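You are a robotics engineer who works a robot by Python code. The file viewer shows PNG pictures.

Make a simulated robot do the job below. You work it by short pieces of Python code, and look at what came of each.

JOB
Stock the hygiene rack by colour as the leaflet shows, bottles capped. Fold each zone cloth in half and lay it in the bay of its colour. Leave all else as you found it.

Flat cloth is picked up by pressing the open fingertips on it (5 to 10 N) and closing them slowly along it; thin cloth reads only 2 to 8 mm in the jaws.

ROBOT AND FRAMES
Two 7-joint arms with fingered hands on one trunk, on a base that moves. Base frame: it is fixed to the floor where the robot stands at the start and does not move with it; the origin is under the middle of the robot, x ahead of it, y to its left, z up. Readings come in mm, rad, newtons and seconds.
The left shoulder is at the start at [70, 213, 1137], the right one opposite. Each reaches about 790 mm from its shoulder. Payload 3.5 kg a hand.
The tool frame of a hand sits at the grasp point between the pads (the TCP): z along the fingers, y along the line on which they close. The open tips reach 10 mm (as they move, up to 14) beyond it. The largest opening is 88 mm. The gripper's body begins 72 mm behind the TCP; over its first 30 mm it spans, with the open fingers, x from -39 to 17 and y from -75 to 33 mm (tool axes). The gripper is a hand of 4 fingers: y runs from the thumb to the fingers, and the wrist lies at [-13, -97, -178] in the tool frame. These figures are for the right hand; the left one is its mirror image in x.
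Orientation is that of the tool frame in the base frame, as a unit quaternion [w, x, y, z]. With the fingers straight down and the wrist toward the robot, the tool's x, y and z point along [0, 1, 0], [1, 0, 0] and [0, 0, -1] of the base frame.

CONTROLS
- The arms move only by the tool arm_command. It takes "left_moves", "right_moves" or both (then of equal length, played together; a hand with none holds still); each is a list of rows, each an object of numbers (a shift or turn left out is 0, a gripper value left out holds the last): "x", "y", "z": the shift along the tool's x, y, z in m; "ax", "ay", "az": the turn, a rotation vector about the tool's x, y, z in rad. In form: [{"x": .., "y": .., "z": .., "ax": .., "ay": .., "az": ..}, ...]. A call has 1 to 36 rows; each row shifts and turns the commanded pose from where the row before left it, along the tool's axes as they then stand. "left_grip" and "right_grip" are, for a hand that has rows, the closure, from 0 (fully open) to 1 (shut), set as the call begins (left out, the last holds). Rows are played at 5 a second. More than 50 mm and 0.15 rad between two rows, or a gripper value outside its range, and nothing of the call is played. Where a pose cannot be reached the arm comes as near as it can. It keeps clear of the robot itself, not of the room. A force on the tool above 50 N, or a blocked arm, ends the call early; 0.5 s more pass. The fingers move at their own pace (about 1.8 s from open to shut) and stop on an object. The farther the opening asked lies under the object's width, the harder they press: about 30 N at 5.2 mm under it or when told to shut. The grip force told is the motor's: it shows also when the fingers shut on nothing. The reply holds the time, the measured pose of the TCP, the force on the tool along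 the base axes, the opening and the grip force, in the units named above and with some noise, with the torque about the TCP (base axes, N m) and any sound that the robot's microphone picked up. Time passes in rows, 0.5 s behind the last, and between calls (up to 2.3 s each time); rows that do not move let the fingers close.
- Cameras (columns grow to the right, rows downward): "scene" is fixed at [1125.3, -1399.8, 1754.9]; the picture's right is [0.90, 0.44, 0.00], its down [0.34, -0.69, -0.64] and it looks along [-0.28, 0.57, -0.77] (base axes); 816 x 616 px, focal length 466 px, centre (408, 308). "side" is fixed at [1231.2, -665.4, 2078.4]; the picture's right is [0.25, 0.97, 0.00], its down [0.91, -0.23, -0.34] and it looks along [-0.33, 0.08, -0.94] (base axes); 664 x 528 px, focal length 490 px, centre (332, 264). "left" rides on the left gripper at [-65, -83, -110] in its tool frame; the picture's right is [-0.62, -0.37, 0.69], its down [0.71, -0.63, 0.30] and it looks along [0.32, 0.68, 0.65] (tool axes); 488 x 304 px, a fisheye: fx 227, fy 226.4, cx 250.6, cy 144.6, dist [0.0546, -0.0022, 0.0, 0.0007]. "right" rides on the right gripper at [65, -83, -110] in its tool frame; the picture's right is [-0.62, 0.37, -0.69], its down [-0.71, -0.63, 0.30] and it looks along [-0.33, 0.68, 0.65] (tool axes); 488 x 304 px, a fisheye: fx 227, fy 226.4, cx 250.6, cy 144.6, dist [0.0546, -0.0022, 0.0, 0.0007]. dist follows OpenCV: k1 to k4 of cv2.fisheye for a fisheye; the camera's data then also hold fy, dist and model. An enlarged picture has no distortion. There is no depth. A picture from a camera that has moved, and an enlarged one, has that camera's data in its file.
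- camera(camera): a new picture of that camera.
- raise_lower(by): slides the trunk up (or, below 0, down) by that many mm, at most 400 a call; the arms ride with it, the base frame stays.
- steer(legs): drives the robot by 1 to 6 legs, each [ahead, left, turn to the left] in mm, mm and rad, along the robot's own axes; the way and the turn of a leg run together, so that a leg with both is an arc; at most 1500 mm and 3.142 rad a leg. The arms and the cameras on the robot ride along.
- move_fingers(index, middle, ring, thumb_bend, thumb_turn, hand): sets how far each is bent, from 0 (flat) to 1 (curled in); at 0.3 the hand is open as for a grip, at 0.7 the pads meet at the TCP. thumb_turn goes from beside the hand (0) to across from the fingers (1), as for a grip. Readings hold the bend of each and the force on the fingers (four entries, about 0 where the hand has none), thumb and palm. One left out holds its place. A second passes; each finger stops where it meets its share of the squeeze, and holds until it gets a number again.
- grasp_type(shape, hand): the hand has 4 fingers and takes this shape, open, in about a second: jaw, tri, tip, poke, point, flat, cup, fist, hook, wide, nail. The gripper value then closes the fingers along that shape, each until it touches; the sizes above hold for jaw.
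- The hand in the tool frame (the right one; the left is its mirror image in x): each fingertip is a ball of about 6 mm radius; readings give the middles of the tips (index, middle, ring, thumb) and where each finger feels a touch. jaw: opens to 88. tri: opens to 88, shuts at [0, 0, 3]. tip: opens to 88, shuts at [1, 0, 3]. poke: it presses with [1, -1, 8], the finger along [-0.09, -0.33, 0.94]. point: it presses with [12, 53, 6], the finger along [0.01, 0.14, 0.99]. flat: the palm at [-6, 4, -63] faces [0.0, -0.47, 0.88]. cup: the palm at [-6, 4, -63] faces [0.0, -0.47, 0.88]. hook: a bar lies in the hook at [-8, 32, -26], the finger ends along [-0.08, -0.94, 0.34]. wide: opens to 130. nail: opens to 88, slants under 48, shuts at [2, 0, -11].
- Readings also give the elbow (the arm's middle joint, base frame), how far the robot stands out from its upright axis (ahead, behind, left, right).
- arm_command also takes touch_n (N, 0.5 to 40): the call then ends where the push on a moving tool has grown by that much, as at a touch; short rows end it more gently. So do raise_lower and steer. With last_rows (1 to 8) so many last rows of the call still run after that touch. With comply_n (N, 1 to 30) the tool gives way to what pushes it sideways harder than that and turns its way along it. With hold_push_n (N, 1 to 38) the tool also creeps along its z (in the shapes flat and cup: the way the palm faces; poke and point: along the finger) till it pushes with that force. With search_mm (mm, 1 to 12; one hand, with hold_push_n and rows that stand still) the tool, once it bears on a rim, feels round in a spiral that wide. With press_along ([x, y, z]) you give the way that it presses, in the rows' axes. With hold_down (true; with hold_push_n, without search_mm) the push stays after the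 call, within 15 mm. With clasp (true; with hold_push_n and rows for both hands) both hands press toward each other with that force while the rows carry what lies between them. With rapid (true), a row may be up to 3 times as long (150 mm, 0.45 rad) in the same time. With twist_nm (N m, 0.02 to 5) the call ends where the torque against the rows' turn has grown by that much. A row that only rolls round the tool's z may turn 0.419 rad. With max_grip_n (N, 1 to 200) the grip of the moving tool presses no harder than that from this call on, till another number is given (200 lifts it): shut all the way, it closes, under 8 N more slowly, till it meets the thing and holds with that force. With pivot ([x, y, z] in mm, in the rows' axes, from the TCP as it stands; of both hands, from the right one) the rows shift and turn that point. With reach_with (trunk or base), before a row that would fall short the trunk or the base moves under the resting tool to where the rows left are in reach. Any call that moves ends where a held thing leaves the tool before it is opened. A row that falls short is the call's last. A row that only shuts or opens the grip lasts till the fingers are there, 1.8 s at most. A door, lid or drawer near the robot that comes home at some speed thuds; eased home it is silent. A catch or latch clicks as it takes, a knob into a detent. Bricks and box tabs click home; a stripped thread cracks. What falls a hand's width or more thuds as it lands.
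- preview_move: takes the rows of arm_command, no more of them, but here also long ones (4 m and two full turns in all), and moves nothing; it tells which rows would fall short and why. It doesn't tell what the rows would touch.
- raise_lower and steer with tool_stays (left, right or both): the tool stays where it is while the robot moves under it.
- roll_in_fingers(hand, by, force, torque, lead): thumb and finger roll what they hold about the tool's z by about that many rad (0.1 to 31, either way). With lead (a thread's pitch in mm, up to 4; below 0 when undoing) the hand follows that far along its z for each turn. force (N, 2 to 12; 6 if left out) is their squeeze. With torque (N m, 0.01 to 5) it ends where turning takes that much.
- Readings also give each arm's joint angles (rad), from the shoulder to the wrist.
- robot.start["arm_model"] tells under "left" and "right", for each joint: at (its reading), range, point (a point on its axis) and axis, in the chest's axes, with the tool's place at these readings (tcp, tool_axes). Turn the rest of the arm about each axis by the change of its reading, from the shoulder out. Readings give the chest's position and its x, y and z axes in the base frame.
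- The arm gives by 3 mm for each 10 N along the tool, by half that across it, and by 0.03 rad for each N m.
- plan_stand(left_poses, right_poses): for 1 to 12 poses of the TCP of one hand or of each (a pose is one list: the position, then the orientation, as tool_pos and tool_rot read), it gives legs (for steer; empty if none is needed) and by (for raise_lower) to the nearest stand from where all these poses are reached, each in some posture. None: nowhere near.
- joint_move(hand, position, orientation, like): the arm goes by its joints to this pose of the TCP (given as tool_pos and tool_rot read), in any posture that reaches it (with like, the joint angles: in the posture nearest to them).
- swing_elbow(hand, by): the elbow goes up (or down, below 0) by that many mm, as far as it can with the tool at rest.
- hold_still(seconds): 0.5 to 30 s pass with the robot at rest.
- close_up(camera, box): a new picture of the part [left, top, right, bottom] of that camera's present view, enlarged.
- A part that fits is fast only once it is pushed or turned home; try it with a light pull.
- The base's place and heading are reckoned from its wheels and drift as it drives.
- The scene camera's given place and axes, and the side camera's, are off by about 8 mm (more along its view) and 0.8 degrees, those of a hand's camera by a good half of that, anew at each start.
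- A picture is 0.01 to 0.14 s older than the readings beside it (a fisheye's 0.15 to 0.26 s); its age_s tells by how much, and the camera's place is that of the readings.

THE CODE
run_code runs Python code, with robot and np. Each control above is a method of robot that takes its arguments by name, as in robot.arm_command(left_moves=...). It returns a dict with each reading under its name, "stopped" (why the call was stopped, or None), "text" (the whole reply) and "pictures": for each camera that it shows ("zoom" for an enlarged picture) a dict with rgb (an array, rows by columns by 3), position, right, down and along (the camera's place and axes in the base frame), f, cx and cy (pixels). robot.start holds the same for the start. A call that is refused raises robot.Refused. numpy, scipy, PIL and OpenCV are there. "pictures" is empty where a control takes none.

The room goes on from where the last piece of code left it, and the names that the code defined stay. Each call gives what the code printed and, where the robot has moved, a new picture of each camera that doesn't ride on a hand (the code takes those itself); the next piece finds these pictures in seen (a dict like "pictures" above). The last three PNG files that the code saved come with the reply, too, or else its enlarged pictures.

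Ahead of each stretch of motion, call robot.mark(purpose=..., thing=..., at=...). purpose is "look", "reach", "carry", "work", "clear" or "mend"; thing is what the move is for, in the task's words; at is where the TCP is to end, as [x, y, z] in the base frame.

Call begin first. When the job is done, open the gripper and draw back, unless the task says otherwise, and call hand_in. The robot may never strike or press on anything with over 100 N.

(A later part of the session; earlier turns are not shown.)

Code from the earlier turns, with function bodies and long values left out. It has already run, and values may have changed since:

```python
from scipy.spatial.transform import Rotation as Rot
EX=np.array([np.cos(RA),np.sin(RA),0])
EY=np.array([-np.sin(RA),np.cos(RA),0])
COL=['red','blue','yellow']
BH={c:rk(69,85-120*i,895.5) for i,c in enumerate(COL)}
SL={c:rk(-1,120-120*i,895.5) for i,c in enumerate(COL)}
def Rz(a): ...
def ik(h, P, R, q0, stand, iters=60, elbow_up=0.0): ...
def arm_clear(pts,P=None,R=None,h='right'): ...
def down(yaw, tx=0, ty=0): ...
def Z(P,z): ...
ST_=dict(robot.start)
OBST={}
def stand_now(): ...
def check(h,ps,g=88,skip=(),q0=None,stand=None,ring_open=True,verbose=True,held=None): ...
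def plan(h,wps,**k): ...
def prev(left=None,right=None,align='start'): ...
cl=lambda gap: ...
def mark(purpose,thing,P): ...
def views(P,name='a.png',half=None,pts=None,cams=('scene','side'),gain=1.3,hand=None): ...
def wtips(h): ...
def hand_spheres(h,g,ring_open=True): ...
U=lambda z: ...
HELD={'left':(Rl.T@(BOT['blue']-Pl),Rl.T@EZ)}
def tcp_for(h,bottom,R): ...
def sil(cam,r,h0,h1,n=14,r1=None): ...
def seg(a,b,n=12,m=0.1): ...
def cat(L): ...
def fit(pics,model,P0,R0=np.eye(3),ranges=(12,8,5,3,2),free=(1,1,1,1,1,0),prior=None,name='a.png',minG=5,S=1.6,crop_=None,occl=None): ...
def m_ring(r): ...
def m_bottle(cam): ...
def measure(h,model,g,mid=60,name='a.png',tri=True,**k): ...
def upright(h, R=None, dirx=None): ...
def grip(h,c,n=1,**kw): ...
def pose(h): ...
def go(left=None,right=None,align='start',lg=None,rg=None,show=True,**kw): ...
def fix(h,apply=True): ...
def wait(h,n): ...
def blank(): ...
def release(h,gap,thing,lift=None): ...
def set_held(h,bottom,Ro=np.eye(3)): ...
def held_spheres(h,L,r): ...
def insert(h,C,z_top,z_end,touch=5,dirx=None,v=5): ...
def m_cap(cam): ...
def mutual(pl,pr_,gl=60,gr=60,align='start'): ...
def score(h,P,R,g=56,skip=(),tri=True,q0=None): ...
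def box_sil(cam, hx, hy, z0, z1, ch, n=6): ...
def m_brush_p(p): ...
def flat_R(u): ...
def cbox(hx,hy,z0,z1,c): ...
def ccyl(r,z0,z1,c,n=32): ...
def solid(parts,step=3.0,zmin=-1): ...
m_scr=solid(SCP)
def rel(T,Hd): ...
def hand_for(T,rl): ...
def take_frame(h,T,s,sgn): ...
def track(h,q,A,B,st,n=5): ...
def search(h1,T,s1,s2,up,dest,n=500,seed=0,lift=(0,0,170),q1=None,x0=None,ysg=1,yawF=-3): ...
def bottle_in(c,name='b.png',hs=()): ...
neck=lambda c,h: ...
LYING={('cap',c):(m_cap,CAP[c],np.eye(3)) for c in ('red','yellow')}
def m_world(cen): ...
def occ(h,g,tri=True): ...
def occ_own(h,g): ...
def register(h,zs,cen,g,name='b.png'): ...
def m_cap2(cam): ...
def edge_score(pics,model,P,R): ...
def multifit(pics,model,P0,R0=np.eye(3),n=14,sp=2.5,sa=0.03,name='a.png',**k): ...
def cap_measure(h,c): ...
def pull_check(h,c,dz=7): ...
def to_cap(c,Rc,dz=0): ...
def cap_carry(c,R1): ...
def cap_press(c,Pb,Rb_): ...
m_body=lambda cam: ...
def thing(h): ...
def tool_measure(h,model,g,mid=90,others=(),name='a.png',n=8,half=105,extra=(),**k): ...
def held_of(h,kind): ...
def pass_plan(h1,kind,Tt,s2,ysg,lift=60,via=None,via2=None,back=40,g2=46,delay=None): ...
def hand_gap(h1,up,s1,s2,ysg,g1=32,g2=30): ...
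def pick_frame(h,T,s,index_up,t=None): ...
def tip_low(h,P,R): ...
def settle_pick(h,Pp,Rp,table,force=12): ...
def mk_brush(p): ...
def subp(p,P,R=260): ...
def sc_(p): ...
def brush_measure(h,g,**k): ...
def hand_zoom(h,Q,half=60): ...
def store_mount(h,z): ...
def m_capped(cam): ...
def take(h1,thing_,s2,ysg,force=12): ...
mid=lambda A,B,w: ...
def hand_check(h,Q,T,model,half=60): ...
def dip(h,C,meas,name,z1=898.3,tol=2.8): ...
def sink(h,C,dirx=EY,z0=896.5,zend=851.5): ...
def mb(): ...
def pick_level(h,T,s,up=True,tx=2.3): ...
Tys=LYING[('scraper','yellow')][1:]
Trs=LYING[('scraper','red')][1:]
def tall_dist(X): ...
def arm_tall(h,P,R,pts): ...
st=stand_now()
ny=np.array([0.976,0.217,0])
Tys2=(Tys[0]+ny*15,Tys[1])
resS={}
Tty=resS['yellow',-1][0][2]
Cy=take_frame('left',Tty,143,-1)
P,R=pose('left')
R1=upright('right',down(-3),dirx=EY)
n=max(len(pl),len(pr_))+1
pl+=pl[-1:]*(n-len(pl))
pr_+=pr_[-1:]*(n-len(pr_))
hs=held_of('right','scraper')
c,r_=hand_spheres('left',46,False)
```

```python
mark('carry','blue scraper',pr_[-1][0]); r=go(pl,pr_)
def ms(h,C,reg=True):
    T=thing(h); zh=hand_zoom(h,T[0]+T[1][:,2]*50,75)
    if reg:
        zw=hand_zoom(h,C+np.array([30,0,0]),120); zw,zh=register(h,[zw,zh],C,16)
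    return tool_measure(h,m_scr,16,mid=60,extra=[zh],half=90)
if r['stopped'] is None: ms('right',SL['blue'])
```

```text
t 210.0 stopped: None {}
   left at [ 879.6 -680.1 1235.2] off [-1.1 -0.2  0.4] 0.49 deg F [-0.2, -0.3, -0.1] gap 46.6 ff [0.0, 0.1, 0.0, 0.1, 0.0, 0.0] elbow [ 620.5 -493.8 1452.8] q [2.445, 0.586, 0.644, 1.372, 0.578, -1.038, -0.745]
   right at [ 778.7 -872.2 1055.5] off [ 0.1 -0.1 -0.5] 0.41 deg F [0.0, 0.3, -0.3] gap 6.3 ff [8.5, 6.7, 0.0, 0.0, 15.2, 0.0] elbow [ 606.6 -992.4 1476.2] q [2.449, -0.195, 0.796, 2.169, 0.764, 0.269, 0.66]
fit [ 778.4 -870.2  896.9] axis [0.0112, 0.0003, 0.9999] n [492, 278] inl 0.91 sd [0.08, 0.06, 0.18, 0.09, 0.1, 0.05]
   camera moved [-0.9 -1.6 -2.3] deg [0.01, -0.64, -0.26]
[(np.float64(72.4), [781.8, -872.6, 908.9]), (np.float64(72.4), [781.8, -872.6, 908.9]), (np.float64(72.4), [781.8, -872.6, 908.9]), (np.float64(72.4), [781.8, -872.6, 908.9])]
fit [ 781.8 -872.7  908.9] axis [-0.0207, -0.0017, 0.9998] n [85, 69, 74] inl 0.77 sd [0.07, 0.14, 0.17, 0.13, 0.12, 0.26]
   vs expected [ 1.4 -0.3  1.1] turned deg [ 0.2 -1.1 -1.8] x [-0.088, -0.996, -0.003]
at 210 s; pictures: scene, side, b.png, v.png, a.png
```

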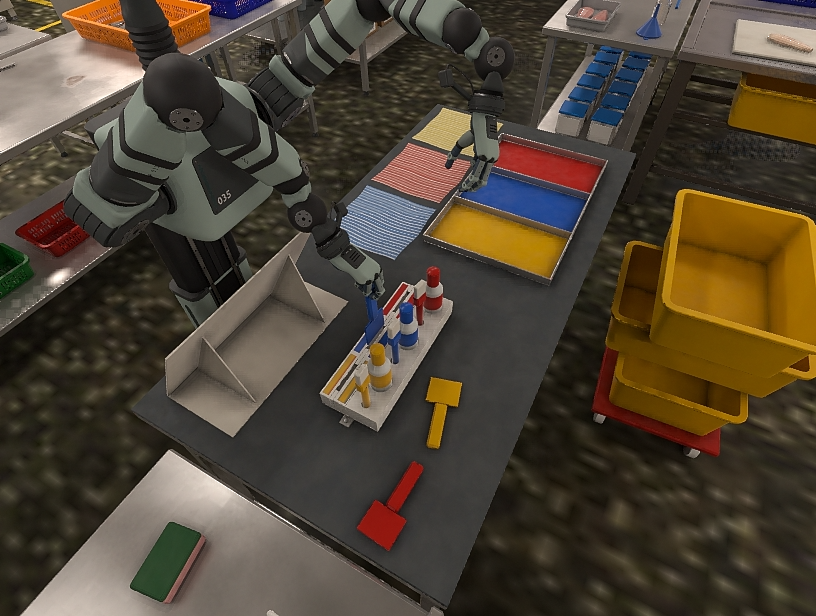

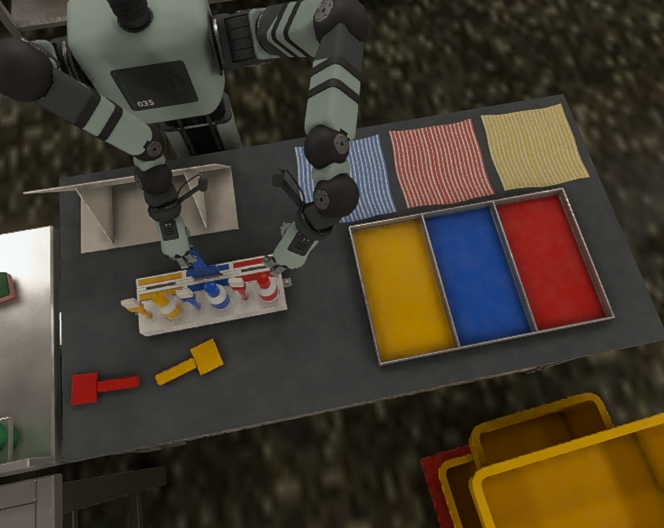

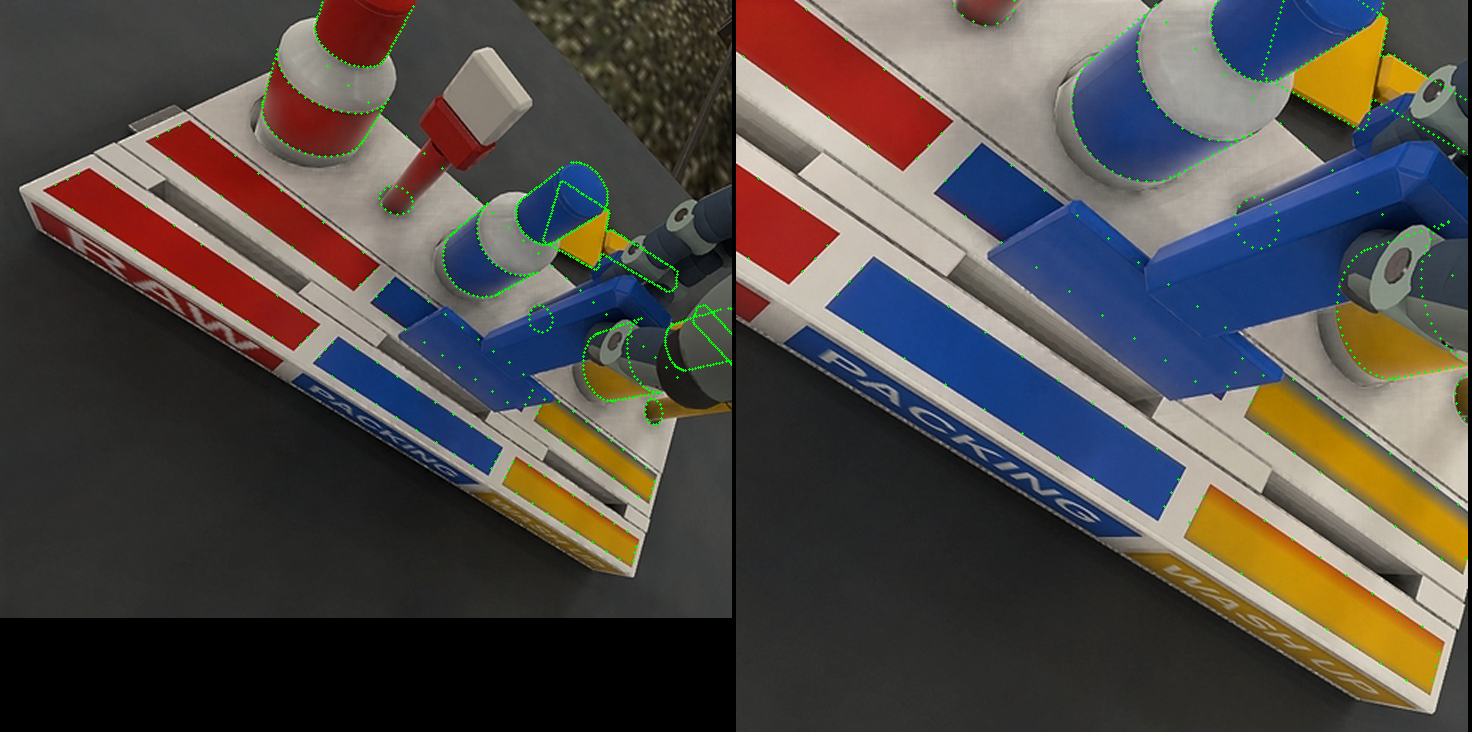

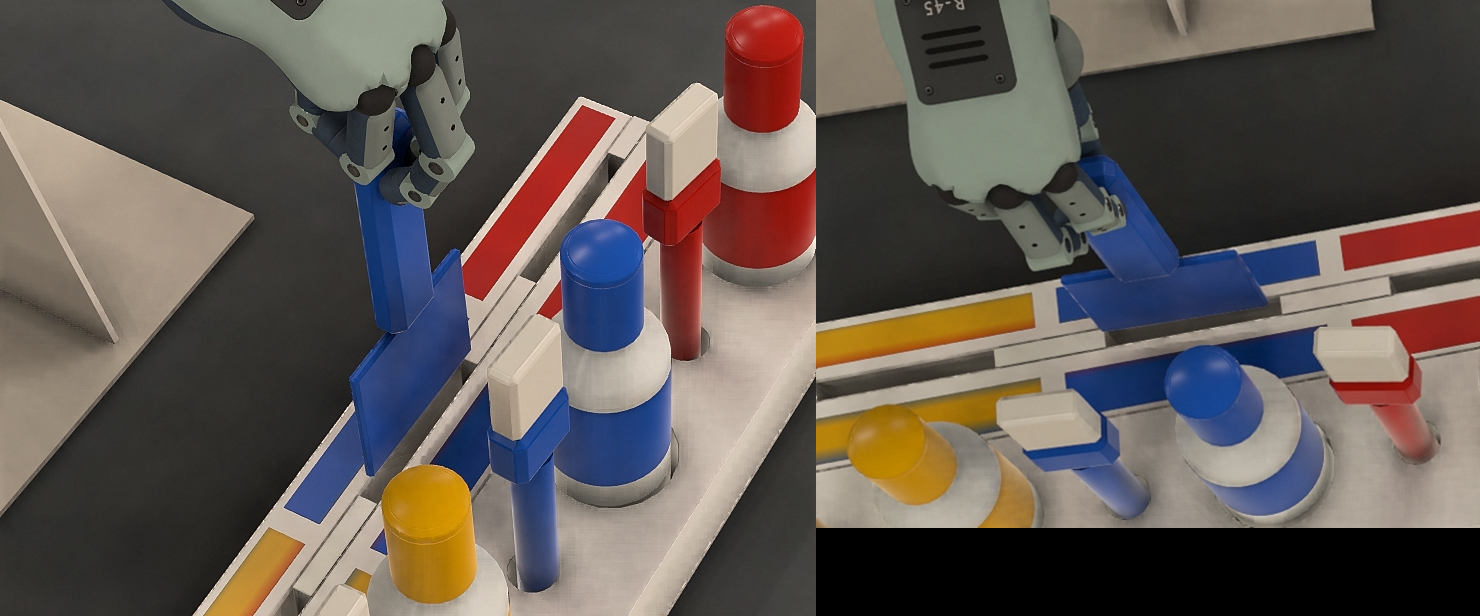

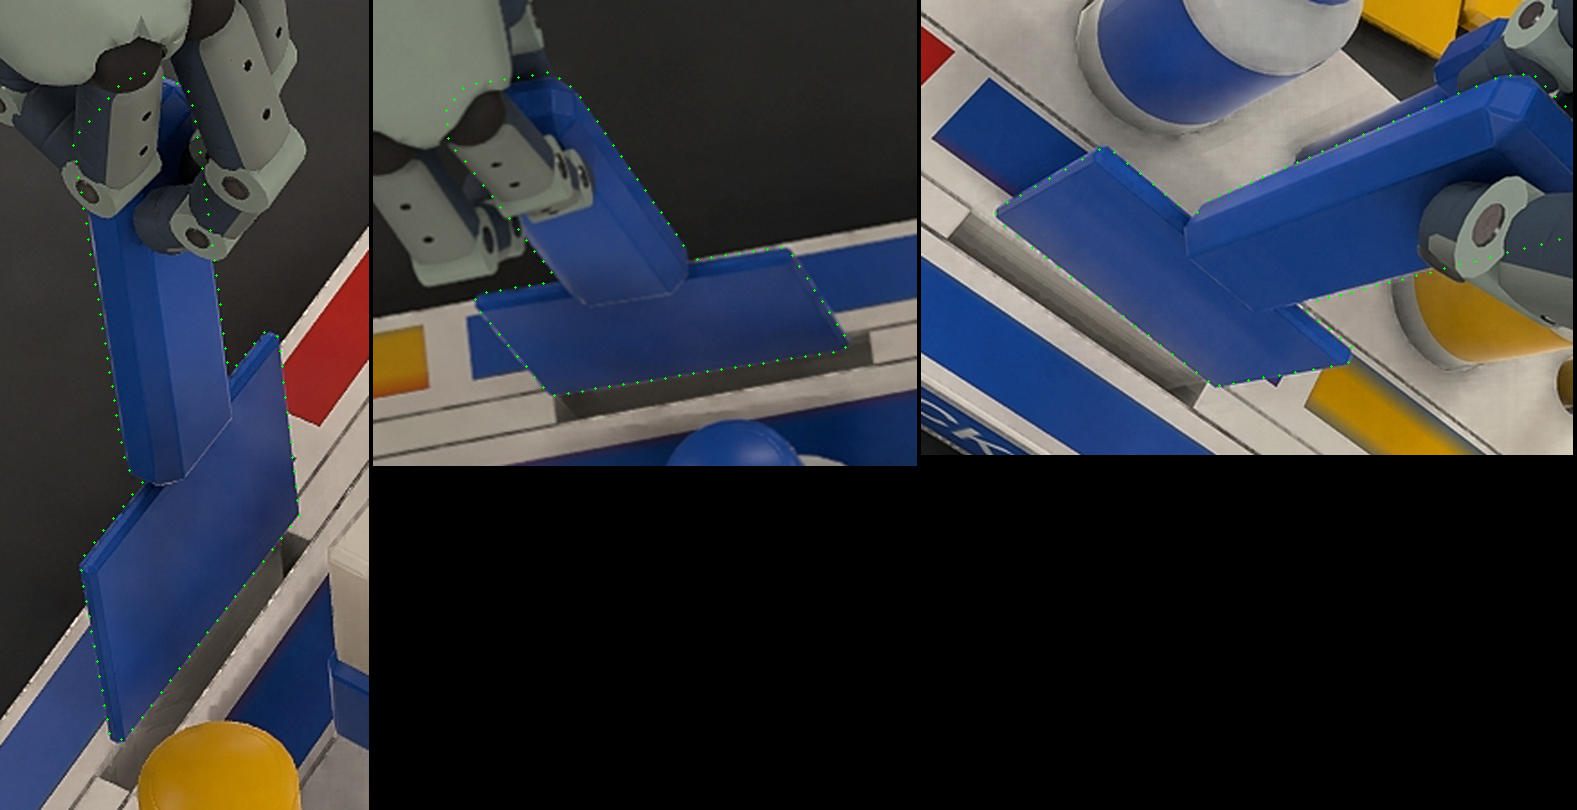

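```python
def dip_s(h,C,name,z1=898.5):
    R=upright(h,dirx=EY); ps=plan(h,[(tcp_for(h,Z(C,z1),R),R,6)],w=1); ps+=ps[-1:]
    mark('carry',name,tcp_for(h,Z(C,854),R)); go(**{h:ps}); b,Ro=ms(h,C)
    ya=np.degrees(np.arcsin(Ro[:,0]@EX))*np.sign(Ro[:,0]@EY); print('off centre',(b-C)@EX,(b-C)@EY,'yaw',ya)
    return abs((b-C)@EX)<2.5 and abs((b-C)@EY)<2.5 and abs(ya)<1.6
if dip_s('right',SL['blue'],'blue scraper'):
    sink('right',SL['blue']); views(Z(SL['blue'],930),half=90)
```

```text
t 211.0 stopped: None {}
   right at [ 780.3 -871.4 1045.3] off [ 0.5 -0.2  0.4] 0.32 deg F [0.9, -0.3, -1.4] gap 6.1 ff [8.6, 6.9, 0.0, 0.0, 15.6, 0.0] elbow [ 613.9 -992.7 1471.4] q [2.416, -0.19, 0.775, 2.15, 0.733, 0.283, 0.602]
fit [ 779.3 -870.7  895.3] axis [0.0109, 0.0013, 0.9999] n [472, 253] inl 0.90 sd [0.08, 0.06, 0.18, 0.09, 0.1, 0.05]
   camera moved [-1.6 -1.3 -0.6] deg [0.07, -0.62, -0.3]
[(np.float64(66.3), [779.8, -871.9, 898.7]), (np.float64(66.3), [779.8, -871.9, 898.7]), (np.float64(66.3), [779.8, -871.9, 898.7]), (np.float64(66.3), [779.8, -871.9, 898.7])]
fit [ 779.8 -871.9  898.7] axis [0.0059, 0.0034, 1.0] n [76, 70, 68] inl 0.88 sd [0.07, 0.15, 0.15, 0.15, 0.11, 0.23]
   vs expected [-0.7  0.4  0.1] turned deg [-0.1  0.4  0.3] x [-0.051, -0.999, 0.004]
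off centre -0.4074858130589471 0.1422808353880402 yaw -0.23284895555989835
t 213.8 stopped: stopped in row 11 (right hand): the force on the tool changed by as much as was asked; the commanded pose now lies on the row's line, as far along as the tool got {'stopped in row 11 (right hand)': "the force on the tool changed by as much as was asked; the commanded pose now lies on the row's line, as far along as the tool got"}
   right at [ 780.5 -872.6 1002.2] off [ 0.6 -0.5  4.2] 0.28 deg F [-0.2, -0.6, 0.7] gap 6.2 ff [8.6, 7.3, 0.0, 0.0, 15.8, 0.0] elbow [ 641.4 -993.3 1432.8] q [2.244, -0.197, 0.754, 2.114, 0.799, 0.415, 0.607]
bottom [ 780.5 -872.   855.7]
at 214 s; pictures: scene, side, b.png, v.png, a.png
```

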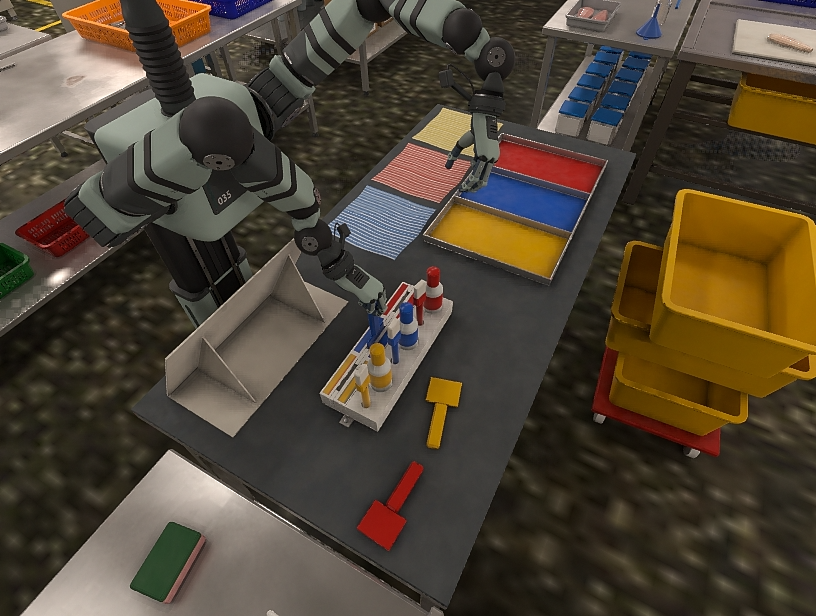

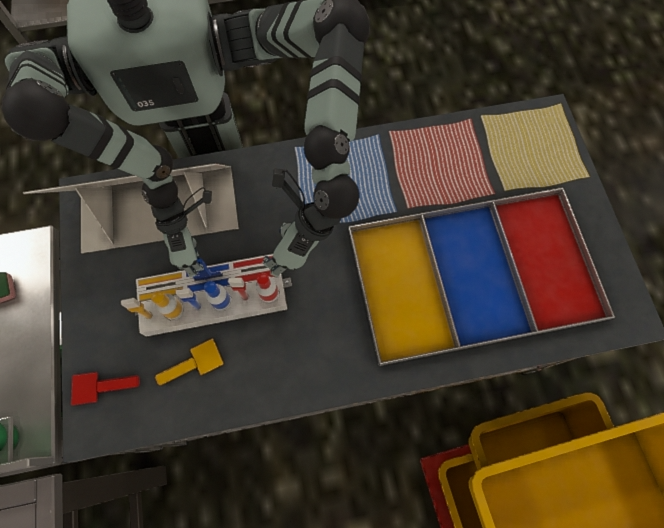

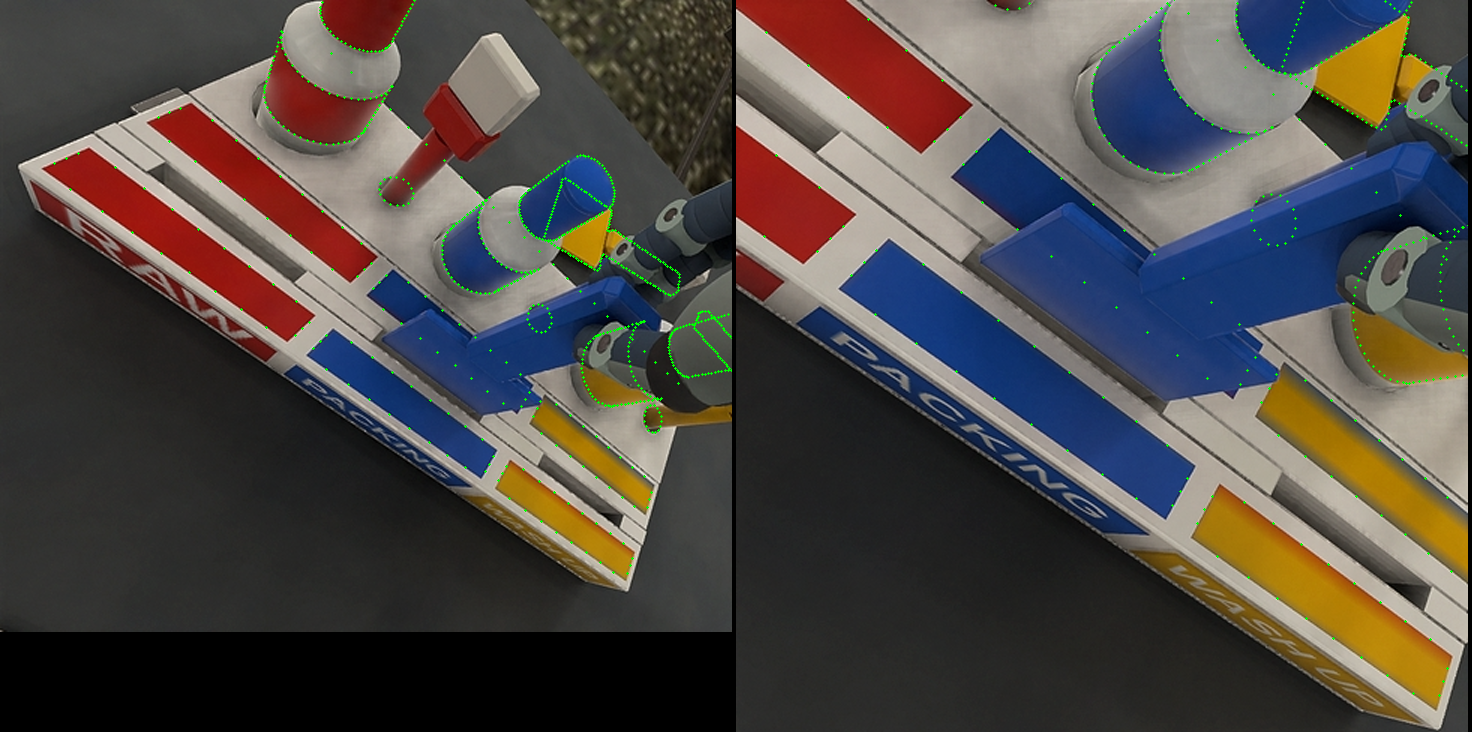

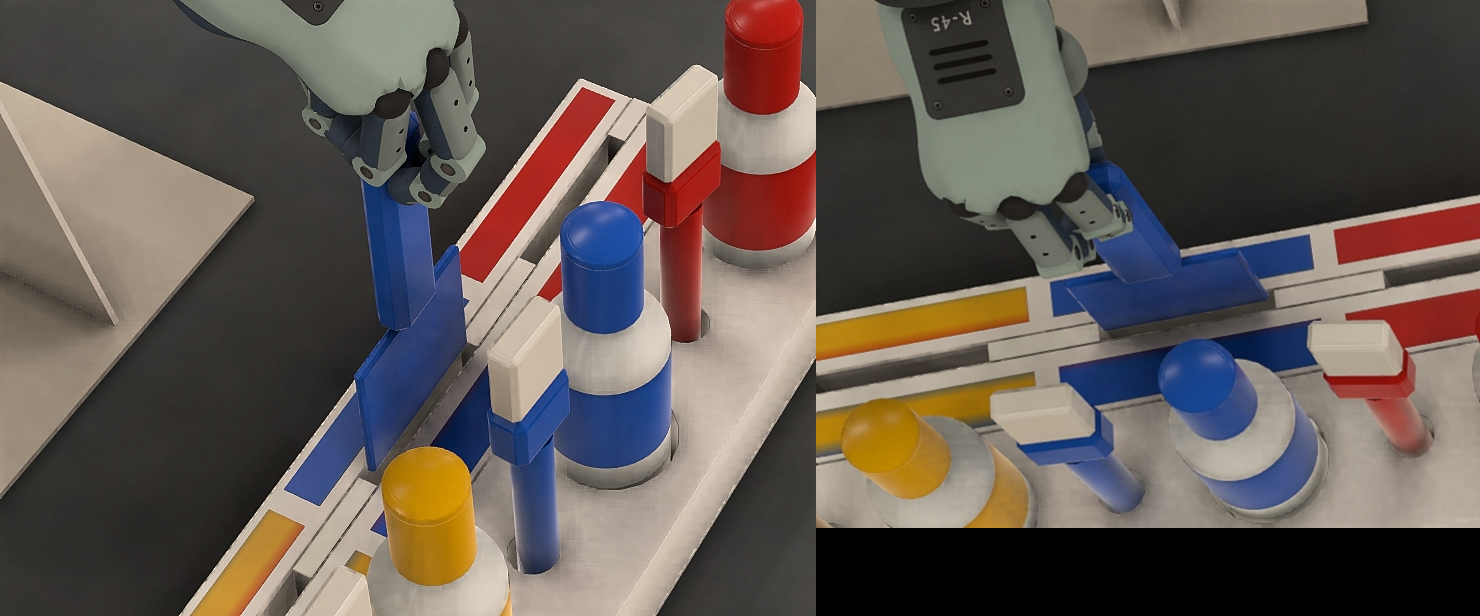

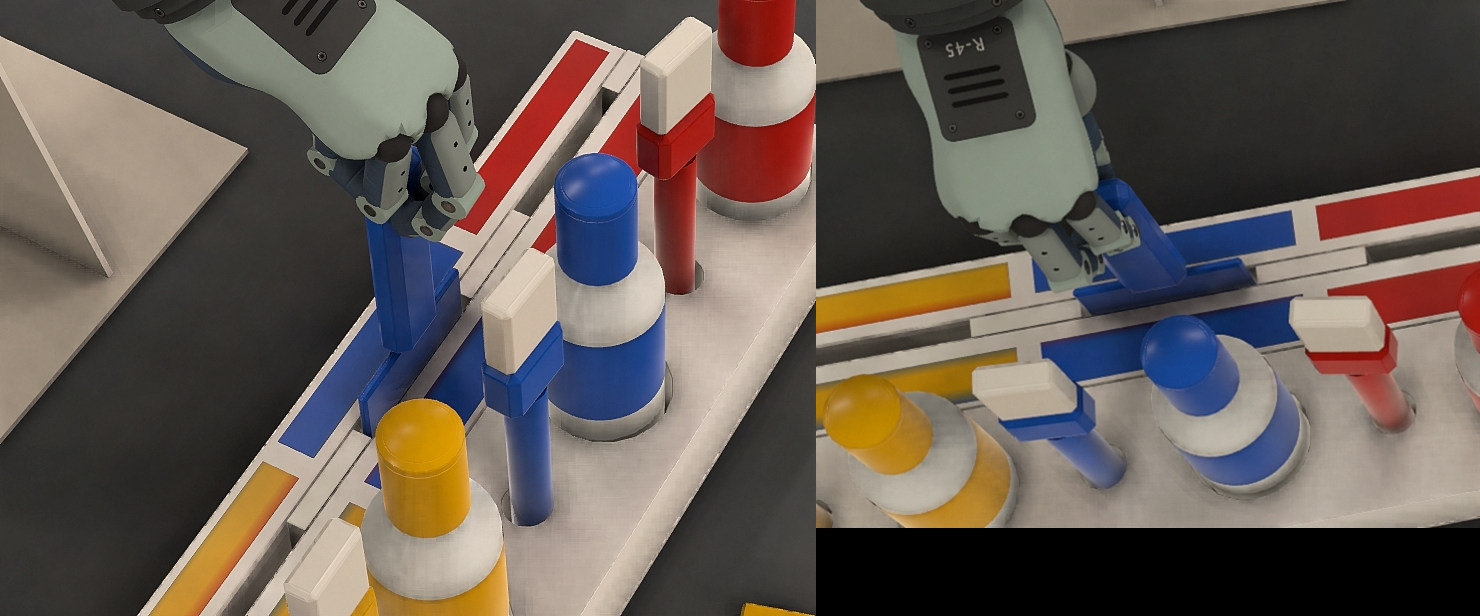

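```python
release('right',46,'blue scraper')
def add_scr(c): OBST['scraper '+c]=[(SL[c][:2],22,855,1016)]+[((SL[c]+EY*k)[:2],8,855,917) for k in (-30,-15,15,30)]
add_scr('blue')
Tys2=(Tys[0]+ny*16,Tys[1])
Pp,Rp=pick_frame('right',Tys2,87,False,t=1.5); Pp=Z(Pp,Tys[0][2]+4.2); print(Pp)
P,R=pose('right')
pr_=plan('right',[(P+U(50),R,24),(np.array([830,-895,1085.]),mid(R,Rp,0.25)),(np.array([975,-955,1055.]),mid(R,Rp,0.9)),(Pp+np.array([8,0,90]),Rp),(Pp+U(24),Rp,24)]); pr_+=pr_[-1:]
check('right',pr_,g=68,ring_open=False)
def tall_check(h,ps,q=None):
    q=np.array(ST_[h+'_joint angles'] if q is None else q); out=[]
    for P,R in ps:
        q,e,pts=ik(h,P,R,q,stand_now()); out.append(tuple(int(v) for v in arm_tall(h,P,R,pts)))
    print('tall',out)
tall_check('right',pr_+[(Pp,Rp)]); mutual(wait('left',1),pr_,46,68); prev(right=pr_+[(Pp,Rp)])
views(Z(SL['blue'],950),half=90)
```

```text
t 215.6 stopped: None {}
   right at [ 780.3 -872.7 1002.4] off [-0.4 -0.2  0.6] 0.05 deg F [0.0, 0.1, -0.3] gap 45.5 ff [0.0, 0.0, 0.1, 0.0, 0.0, 0.0] elbow [ 644.7 -993.5 1432.5] q [2.243, -0.199, 0.754, 2.115, 0.801, 0.417, 0.609]
[ 997.6 -968.7  862.9]
right 16 rows; ik err 0.1 arm-stand 60 lim 0.22 {'table': (28, 14), 'bottle blue': (14, 0), 'bottle yellow': (31, 15), 'brush blue': (12, 0), 'brush yellow': (25, 15), 'scraper blue': (10, 0)} q end [1.63, 0.05, 0.45, 0.98, 0.18, -0.03, -0.49]
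tall [(20, 7), (24, 6), (28, 5), (31, 5), (41, 5), (35, 14), (43, 14), (73, 14), (89, 15), (70, 21), (46, 21), (33, 21), (27, 21), (25, 21), (24, 21), (24, 21), (18, 23)]
hand to hand (167, 5)
preview: every row is in reach
right
at 216 s; pictures: scene, side, a.png
```

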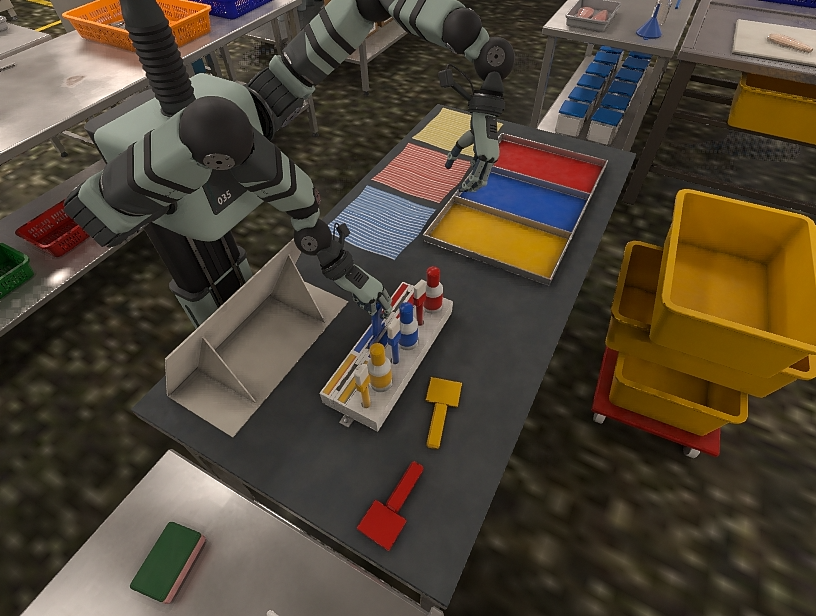

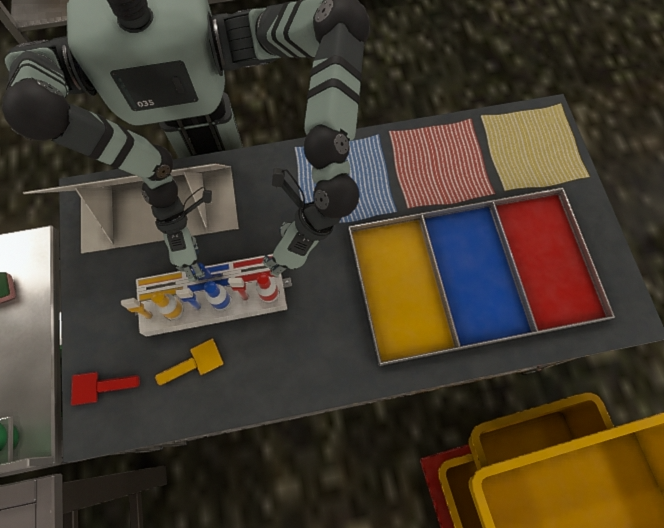

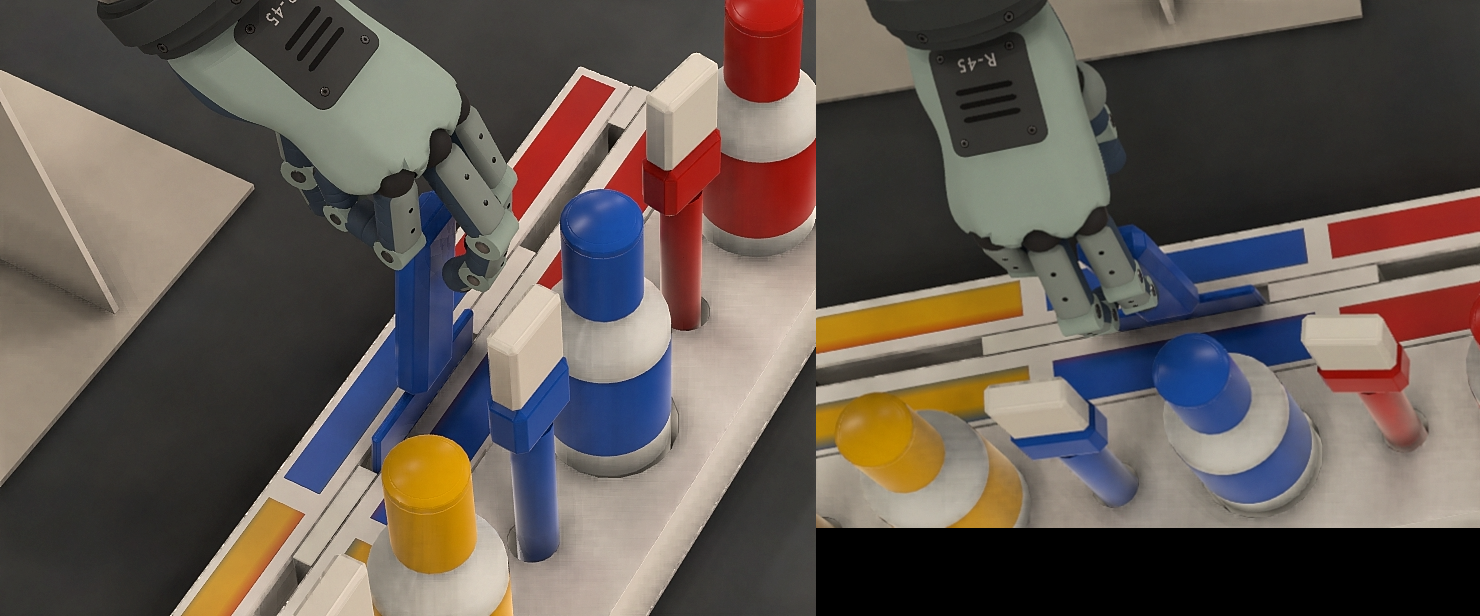

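```python
mark('reach','yellow scraper',Pp); go(right=pr_,rg=cl(70))
Q=Tys[0]+Tys[1][:,2]*87; fix('right',apply=False); zh=hand_check('right',Q,Tys,m_scr,80); print(wtips('right'),(wtips('right')-Q)@ny)
views(np.array([900,-985,980.]),half=130)
```

```text
t 219.7 stopped: None {}
   right at [ 997.7 -968.6  886.9] off [ 0.3  0.3 -0.2] 0.22 deg F [0.3, -0.2, 0.0] gap 68.8 ff [0.0, 0.1, 0.0, 0.1, 0.0, 0.1] elbow [  697.6 -1073.2  1267.3] q [1.644, 0.03, 0.417, 0.997, 0.155, -0.026, -0.454]
right plate [('side', 0.96), ('scene', 0.92)] seen-expected [ 0.8  0.3 -0.2] total bias [-0.6  1.   1.1]
[[1034.8 -952.5  883. ]
 [1038.6 -967.6  883.5]
 [ 996.8 -991.8  933.5]
 [ 956.5 -977.8  884.7]] [ 55.8  56.2  10.2 -26.1]
at 220 s; pictures: scene, side, b.png, a.png
```

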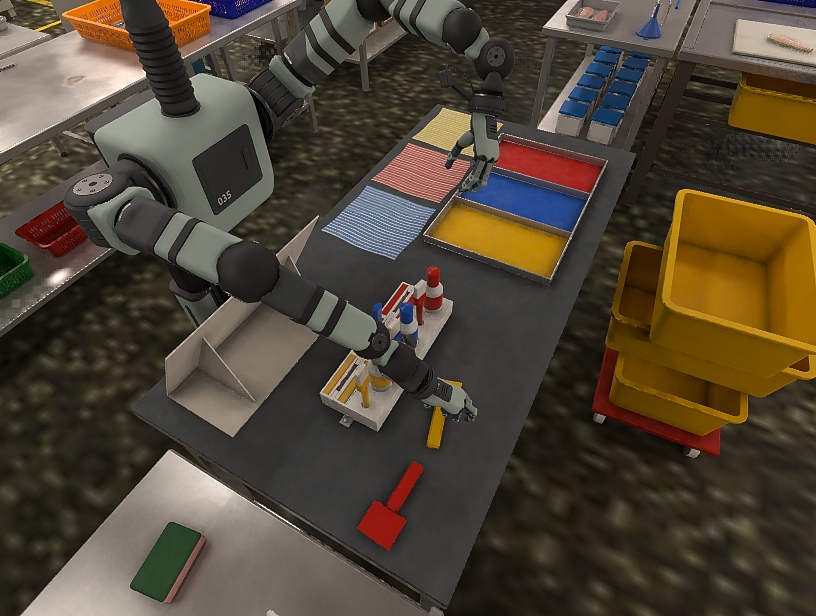

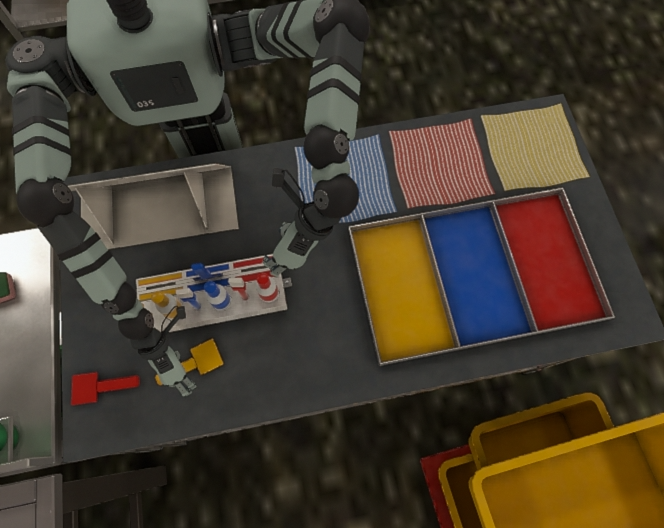

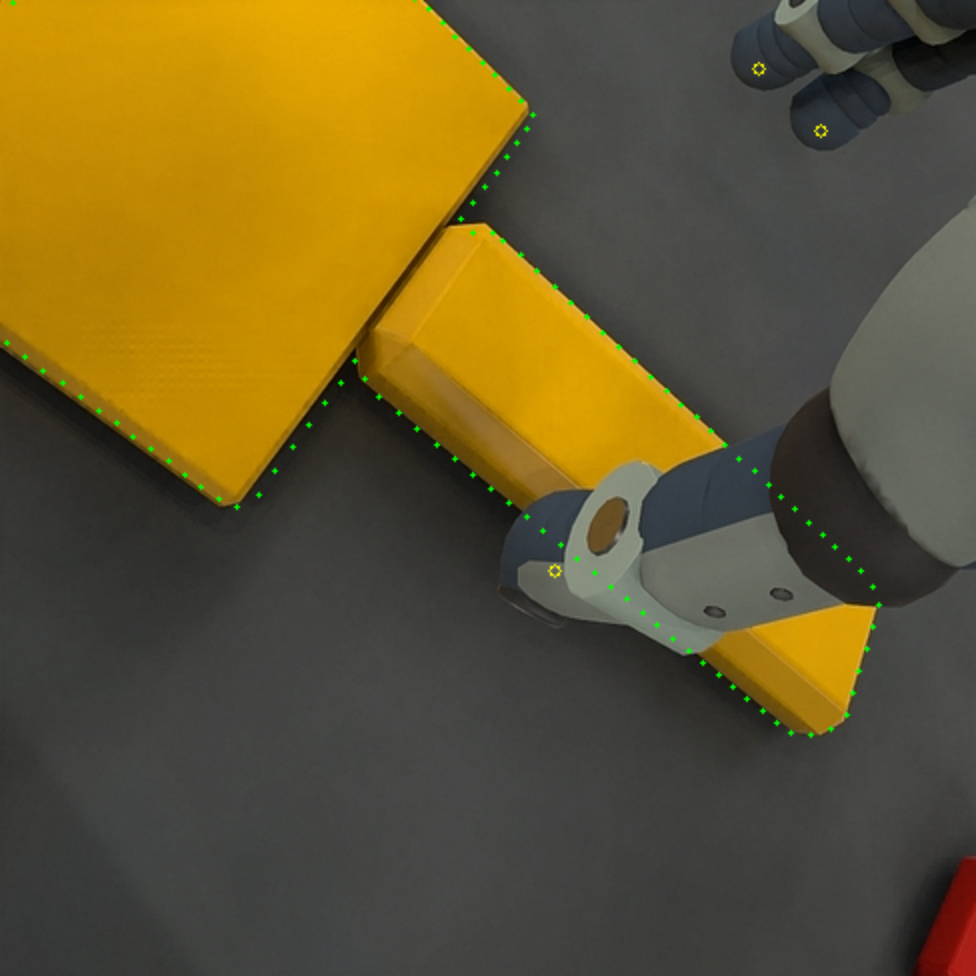

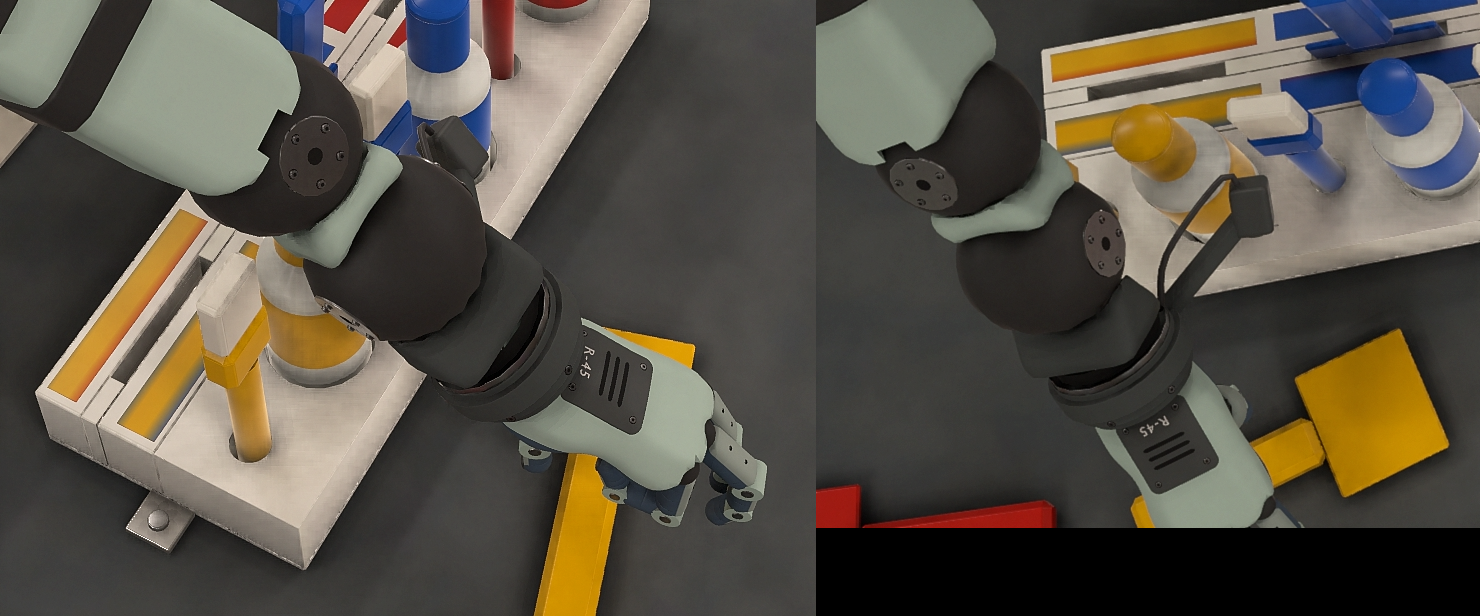

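```python
Pp=Z(Pp,862.4)
r=go(right=plan('right',[(Pp+U(5),Rp,5),(Pp,Rp,3)],w=1),touch_n=3); print(wtips('right')[:,2],r.get('right_touch'))
r=grip('right',1,n=8,max_grip_n=16)
tp=np.array(ST_['right_fingertips']); cy=(tp[3,1]+tp[:2,1].mean())/2; P,R=pose('right')
sh=((P+R@np.array([0,cy,3]))-Q)@ny; print('pushed',sh)
set_held('right',Tys[0]+ny*sh,Tys[1]); LYING.pop(('scraper','yellow'))
T=thing('right'); zh=hand_zoom('right',T[0]+T[1][:,2]*80,90); tool_measure('right',m_scr,26,mid=80,extra=[zh])
```

```text
t 221.4 stopped: None {}
   right at [ 997.7 -968.6  862.6] off [0.4 0.2 0.5] 0.13 deg F [-0.5, -0.2, -0.5] gap 68.8 ff [0.0, 0.0, 0.0, 0.0, 0.0, 0.0] elbow [  695.5 -1067.9  1243.5] q [1.569, 0.014, 0.405, 0.916, 0.136, -0.031, -0.461]
[858.7 859.2 909.2 860.5] None
t 225.2 stopped: None {}
   right at [ 997.9 -968.6  862.6] off [0.5 0.1 0. ] 0.18 deg F [0.7, 1.3, 0.5] gap 18.9 ff [6.9, 7.4, 0.0, 0.0, 14.2, 0.0] elbow [  695.5 -1067.9  1243.5] q [1.566, 0.014, 0.405, 0.913, 0.136, -0.033, -0.461]
   tips [[7.0, 13.4, 3.5], [-7.5, 14.4, 3.1], [-21.6, -4.6, -55.6], [0.5, -18.7, 2.0]] touch [[7.1, 10.0, 2.5], [-7.1, 10.4, 2.9], None, [0.0, -16.0, 2.2]]
pushed 13.932040251617984
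[(np.float64(57.2), [977.7, -884.6, 858.7]), (np.float64(57.2), [977.7, -884.6, 858.7]), (np.float64(57.2), [977.7, -884.6, 858.7]), (np.float64(57.2), [977.7, -884.6, 858.7])]
fit [ 977.7 -884.6  858.7] axis [0.2159, -0.9764, 0.004] n [85, 106, 42] inl 0.87 sd [0.08, 0.06, 0.14, 0.21, 0.37, 0.08]
   vs expected [ 1.  -0.2 -0. ] turned deg [-0.2 -0.3 -0.1] x [0.976, 0.216, 0.005]
at 225 s; pictures: scene, side, v.png
```

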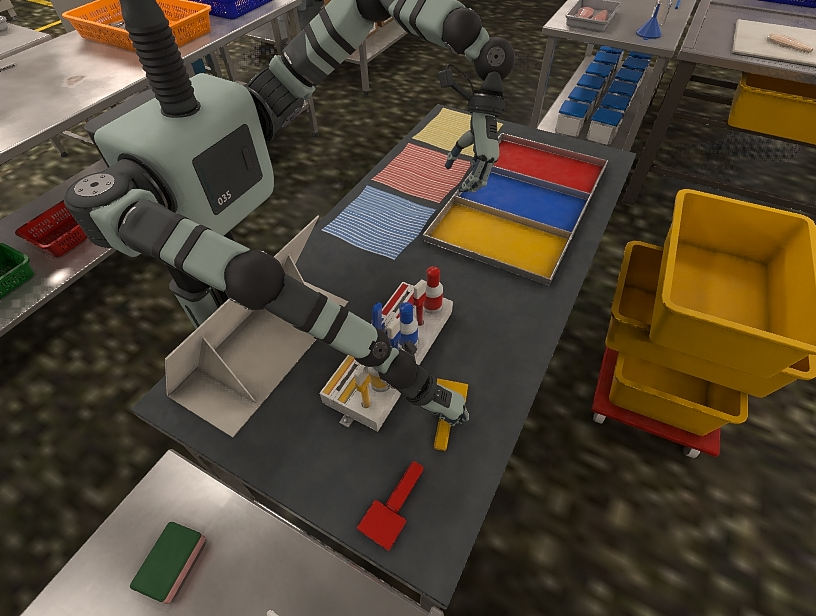

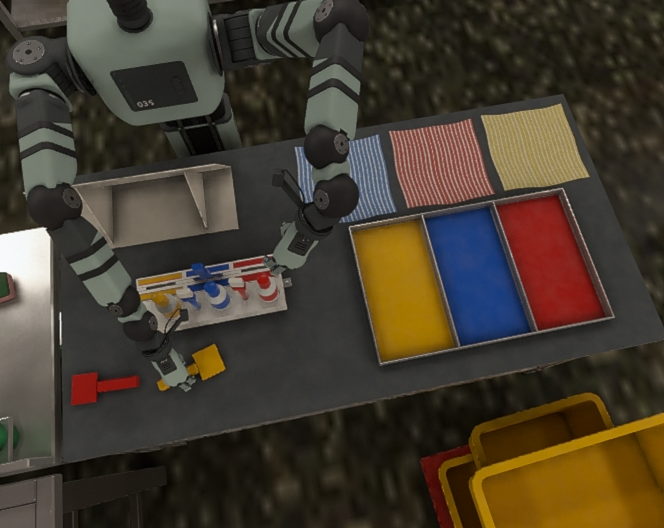

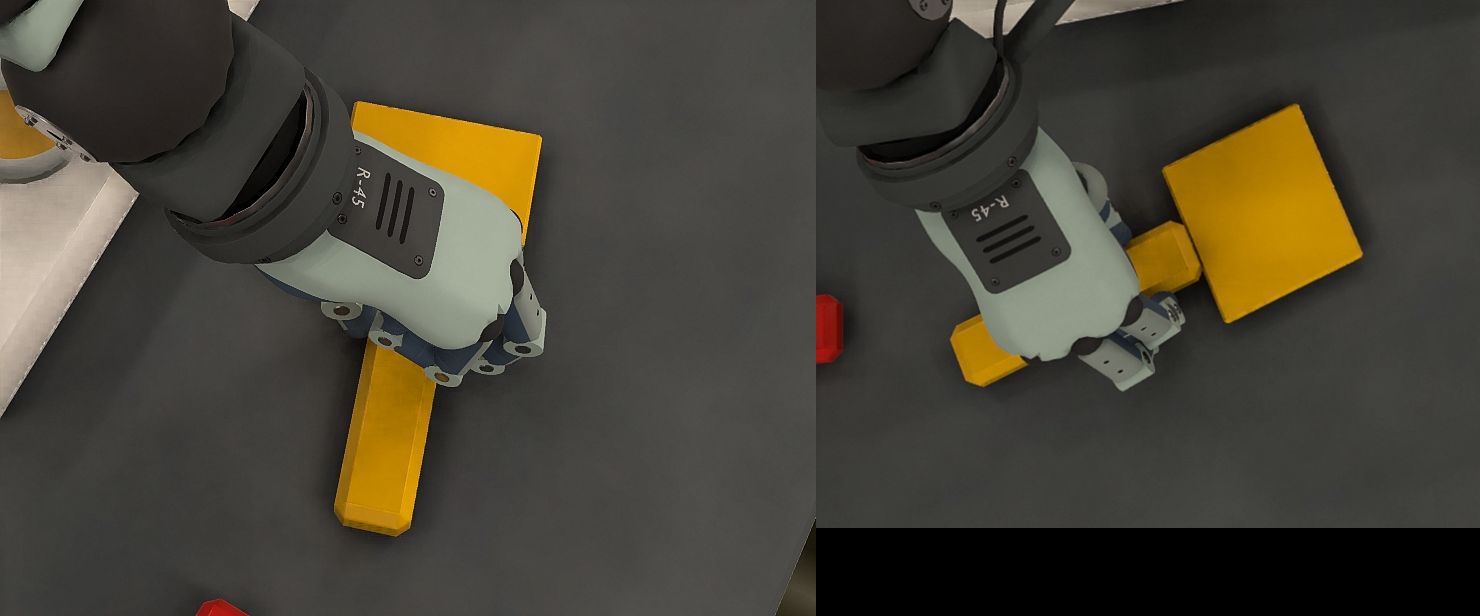

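```python
P,R=pose('right'); B=hand_for(Tty,(HELD['right'][0],HELD['right'][2])); print(B[0],np.degrees(Rot.from_matrix(R.T@B[1]).magnitude()))
pr_=plan('right',[(P+U(12),R,6),(P+np.array([0,0,70]),R,18),(np.array([992,-965,1045.]),mid(R,B[1],0.2),26),(np.array([955,-958,1135.]),mid(R,B[1],0.6),30),(B[0],B[1],30)],wmax=0.125)
Cy=take_frame('left',Tty,143,-1); PL,RL=pose('left')
pl=plan('left',[(Cy[0]+np.array([0,90,85]),mid(RL,Cy[1],0.8)),(Cy[0]-Cy[1][:,2]*62,Cy[1],35),(Cy[0]-Cy[1][:,2]*40,Cy[1],20)])
pl=wait('left',len(pr_)+1-len(pl))+pl; n=len(pl)+1; pl+=pl[-1:]*(n-len(pl)); pr_+=pr_[-1:]*(n-len(pr_))
hs=held_of('right','scraper'); check('right',pr_,g=26,ring_open=False,held=hs); tall_check('right',pr_); check('left',pl,g=46,ring_open=False); mutual(pl,pr_,46,26)
c,r_=hand_spheres('left',46,False)
print([round((np.linalg.norm((a[0]+hs[0]@a[1].T)[:,None]-(b[0]+c@b[1].T)[None],axis=2)-hs[1][:,None]-r_[None]).min()) for a,b in zip(pr_,pl)])
r=prev(pl+[Cy],pr_+pr_[-1:])
```

```text
[ 888.6 -949.9 1159.3] 105.40733277112035
right 27 rows; ik err 0.1 arm-stand 69 lim 0.07 {'table': (-2, 0), 'bottle yellow': (24, 0), 'brush blue': (12, 0), 'brush yellow': (16, 0)} q end [2.3, -0.2, 0.43, 2.21, 0.83, 1.47, -0.95]
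tall [(18, 23), (19, 23), (22, 23), (24, 21), (24, 21), (25, 21), (30, 21), (41, 21), (56, 21), (72, 21), (84, 21), (86, 21), (84, 21), (82, 21), (81, 21), (80, 21), (80, 21), (81, 21), (82, 21), (83, 21), (86, 21), (87, 21), (86, 21), (86, 21), (86, 21), (86, 21), (86, 21)]
left 27 rows; ik err 0.1 arm-stand 217 lim 0.27 {} q end [2.51, -0.13, 0.93, 1.35, 0.75, -0.42, -0.19]
hand to hand (54, 26)
[406, 402, 395, 383, 368, 354, 338, 321, 304, 287, 275, 267, 263, 259, 256, 249, 234, 210, 183, 146, 112, 79, 52, 39, 30, 26, 26]
preview: every row is in reach
left
at 225 s; pictures: scene, side
```

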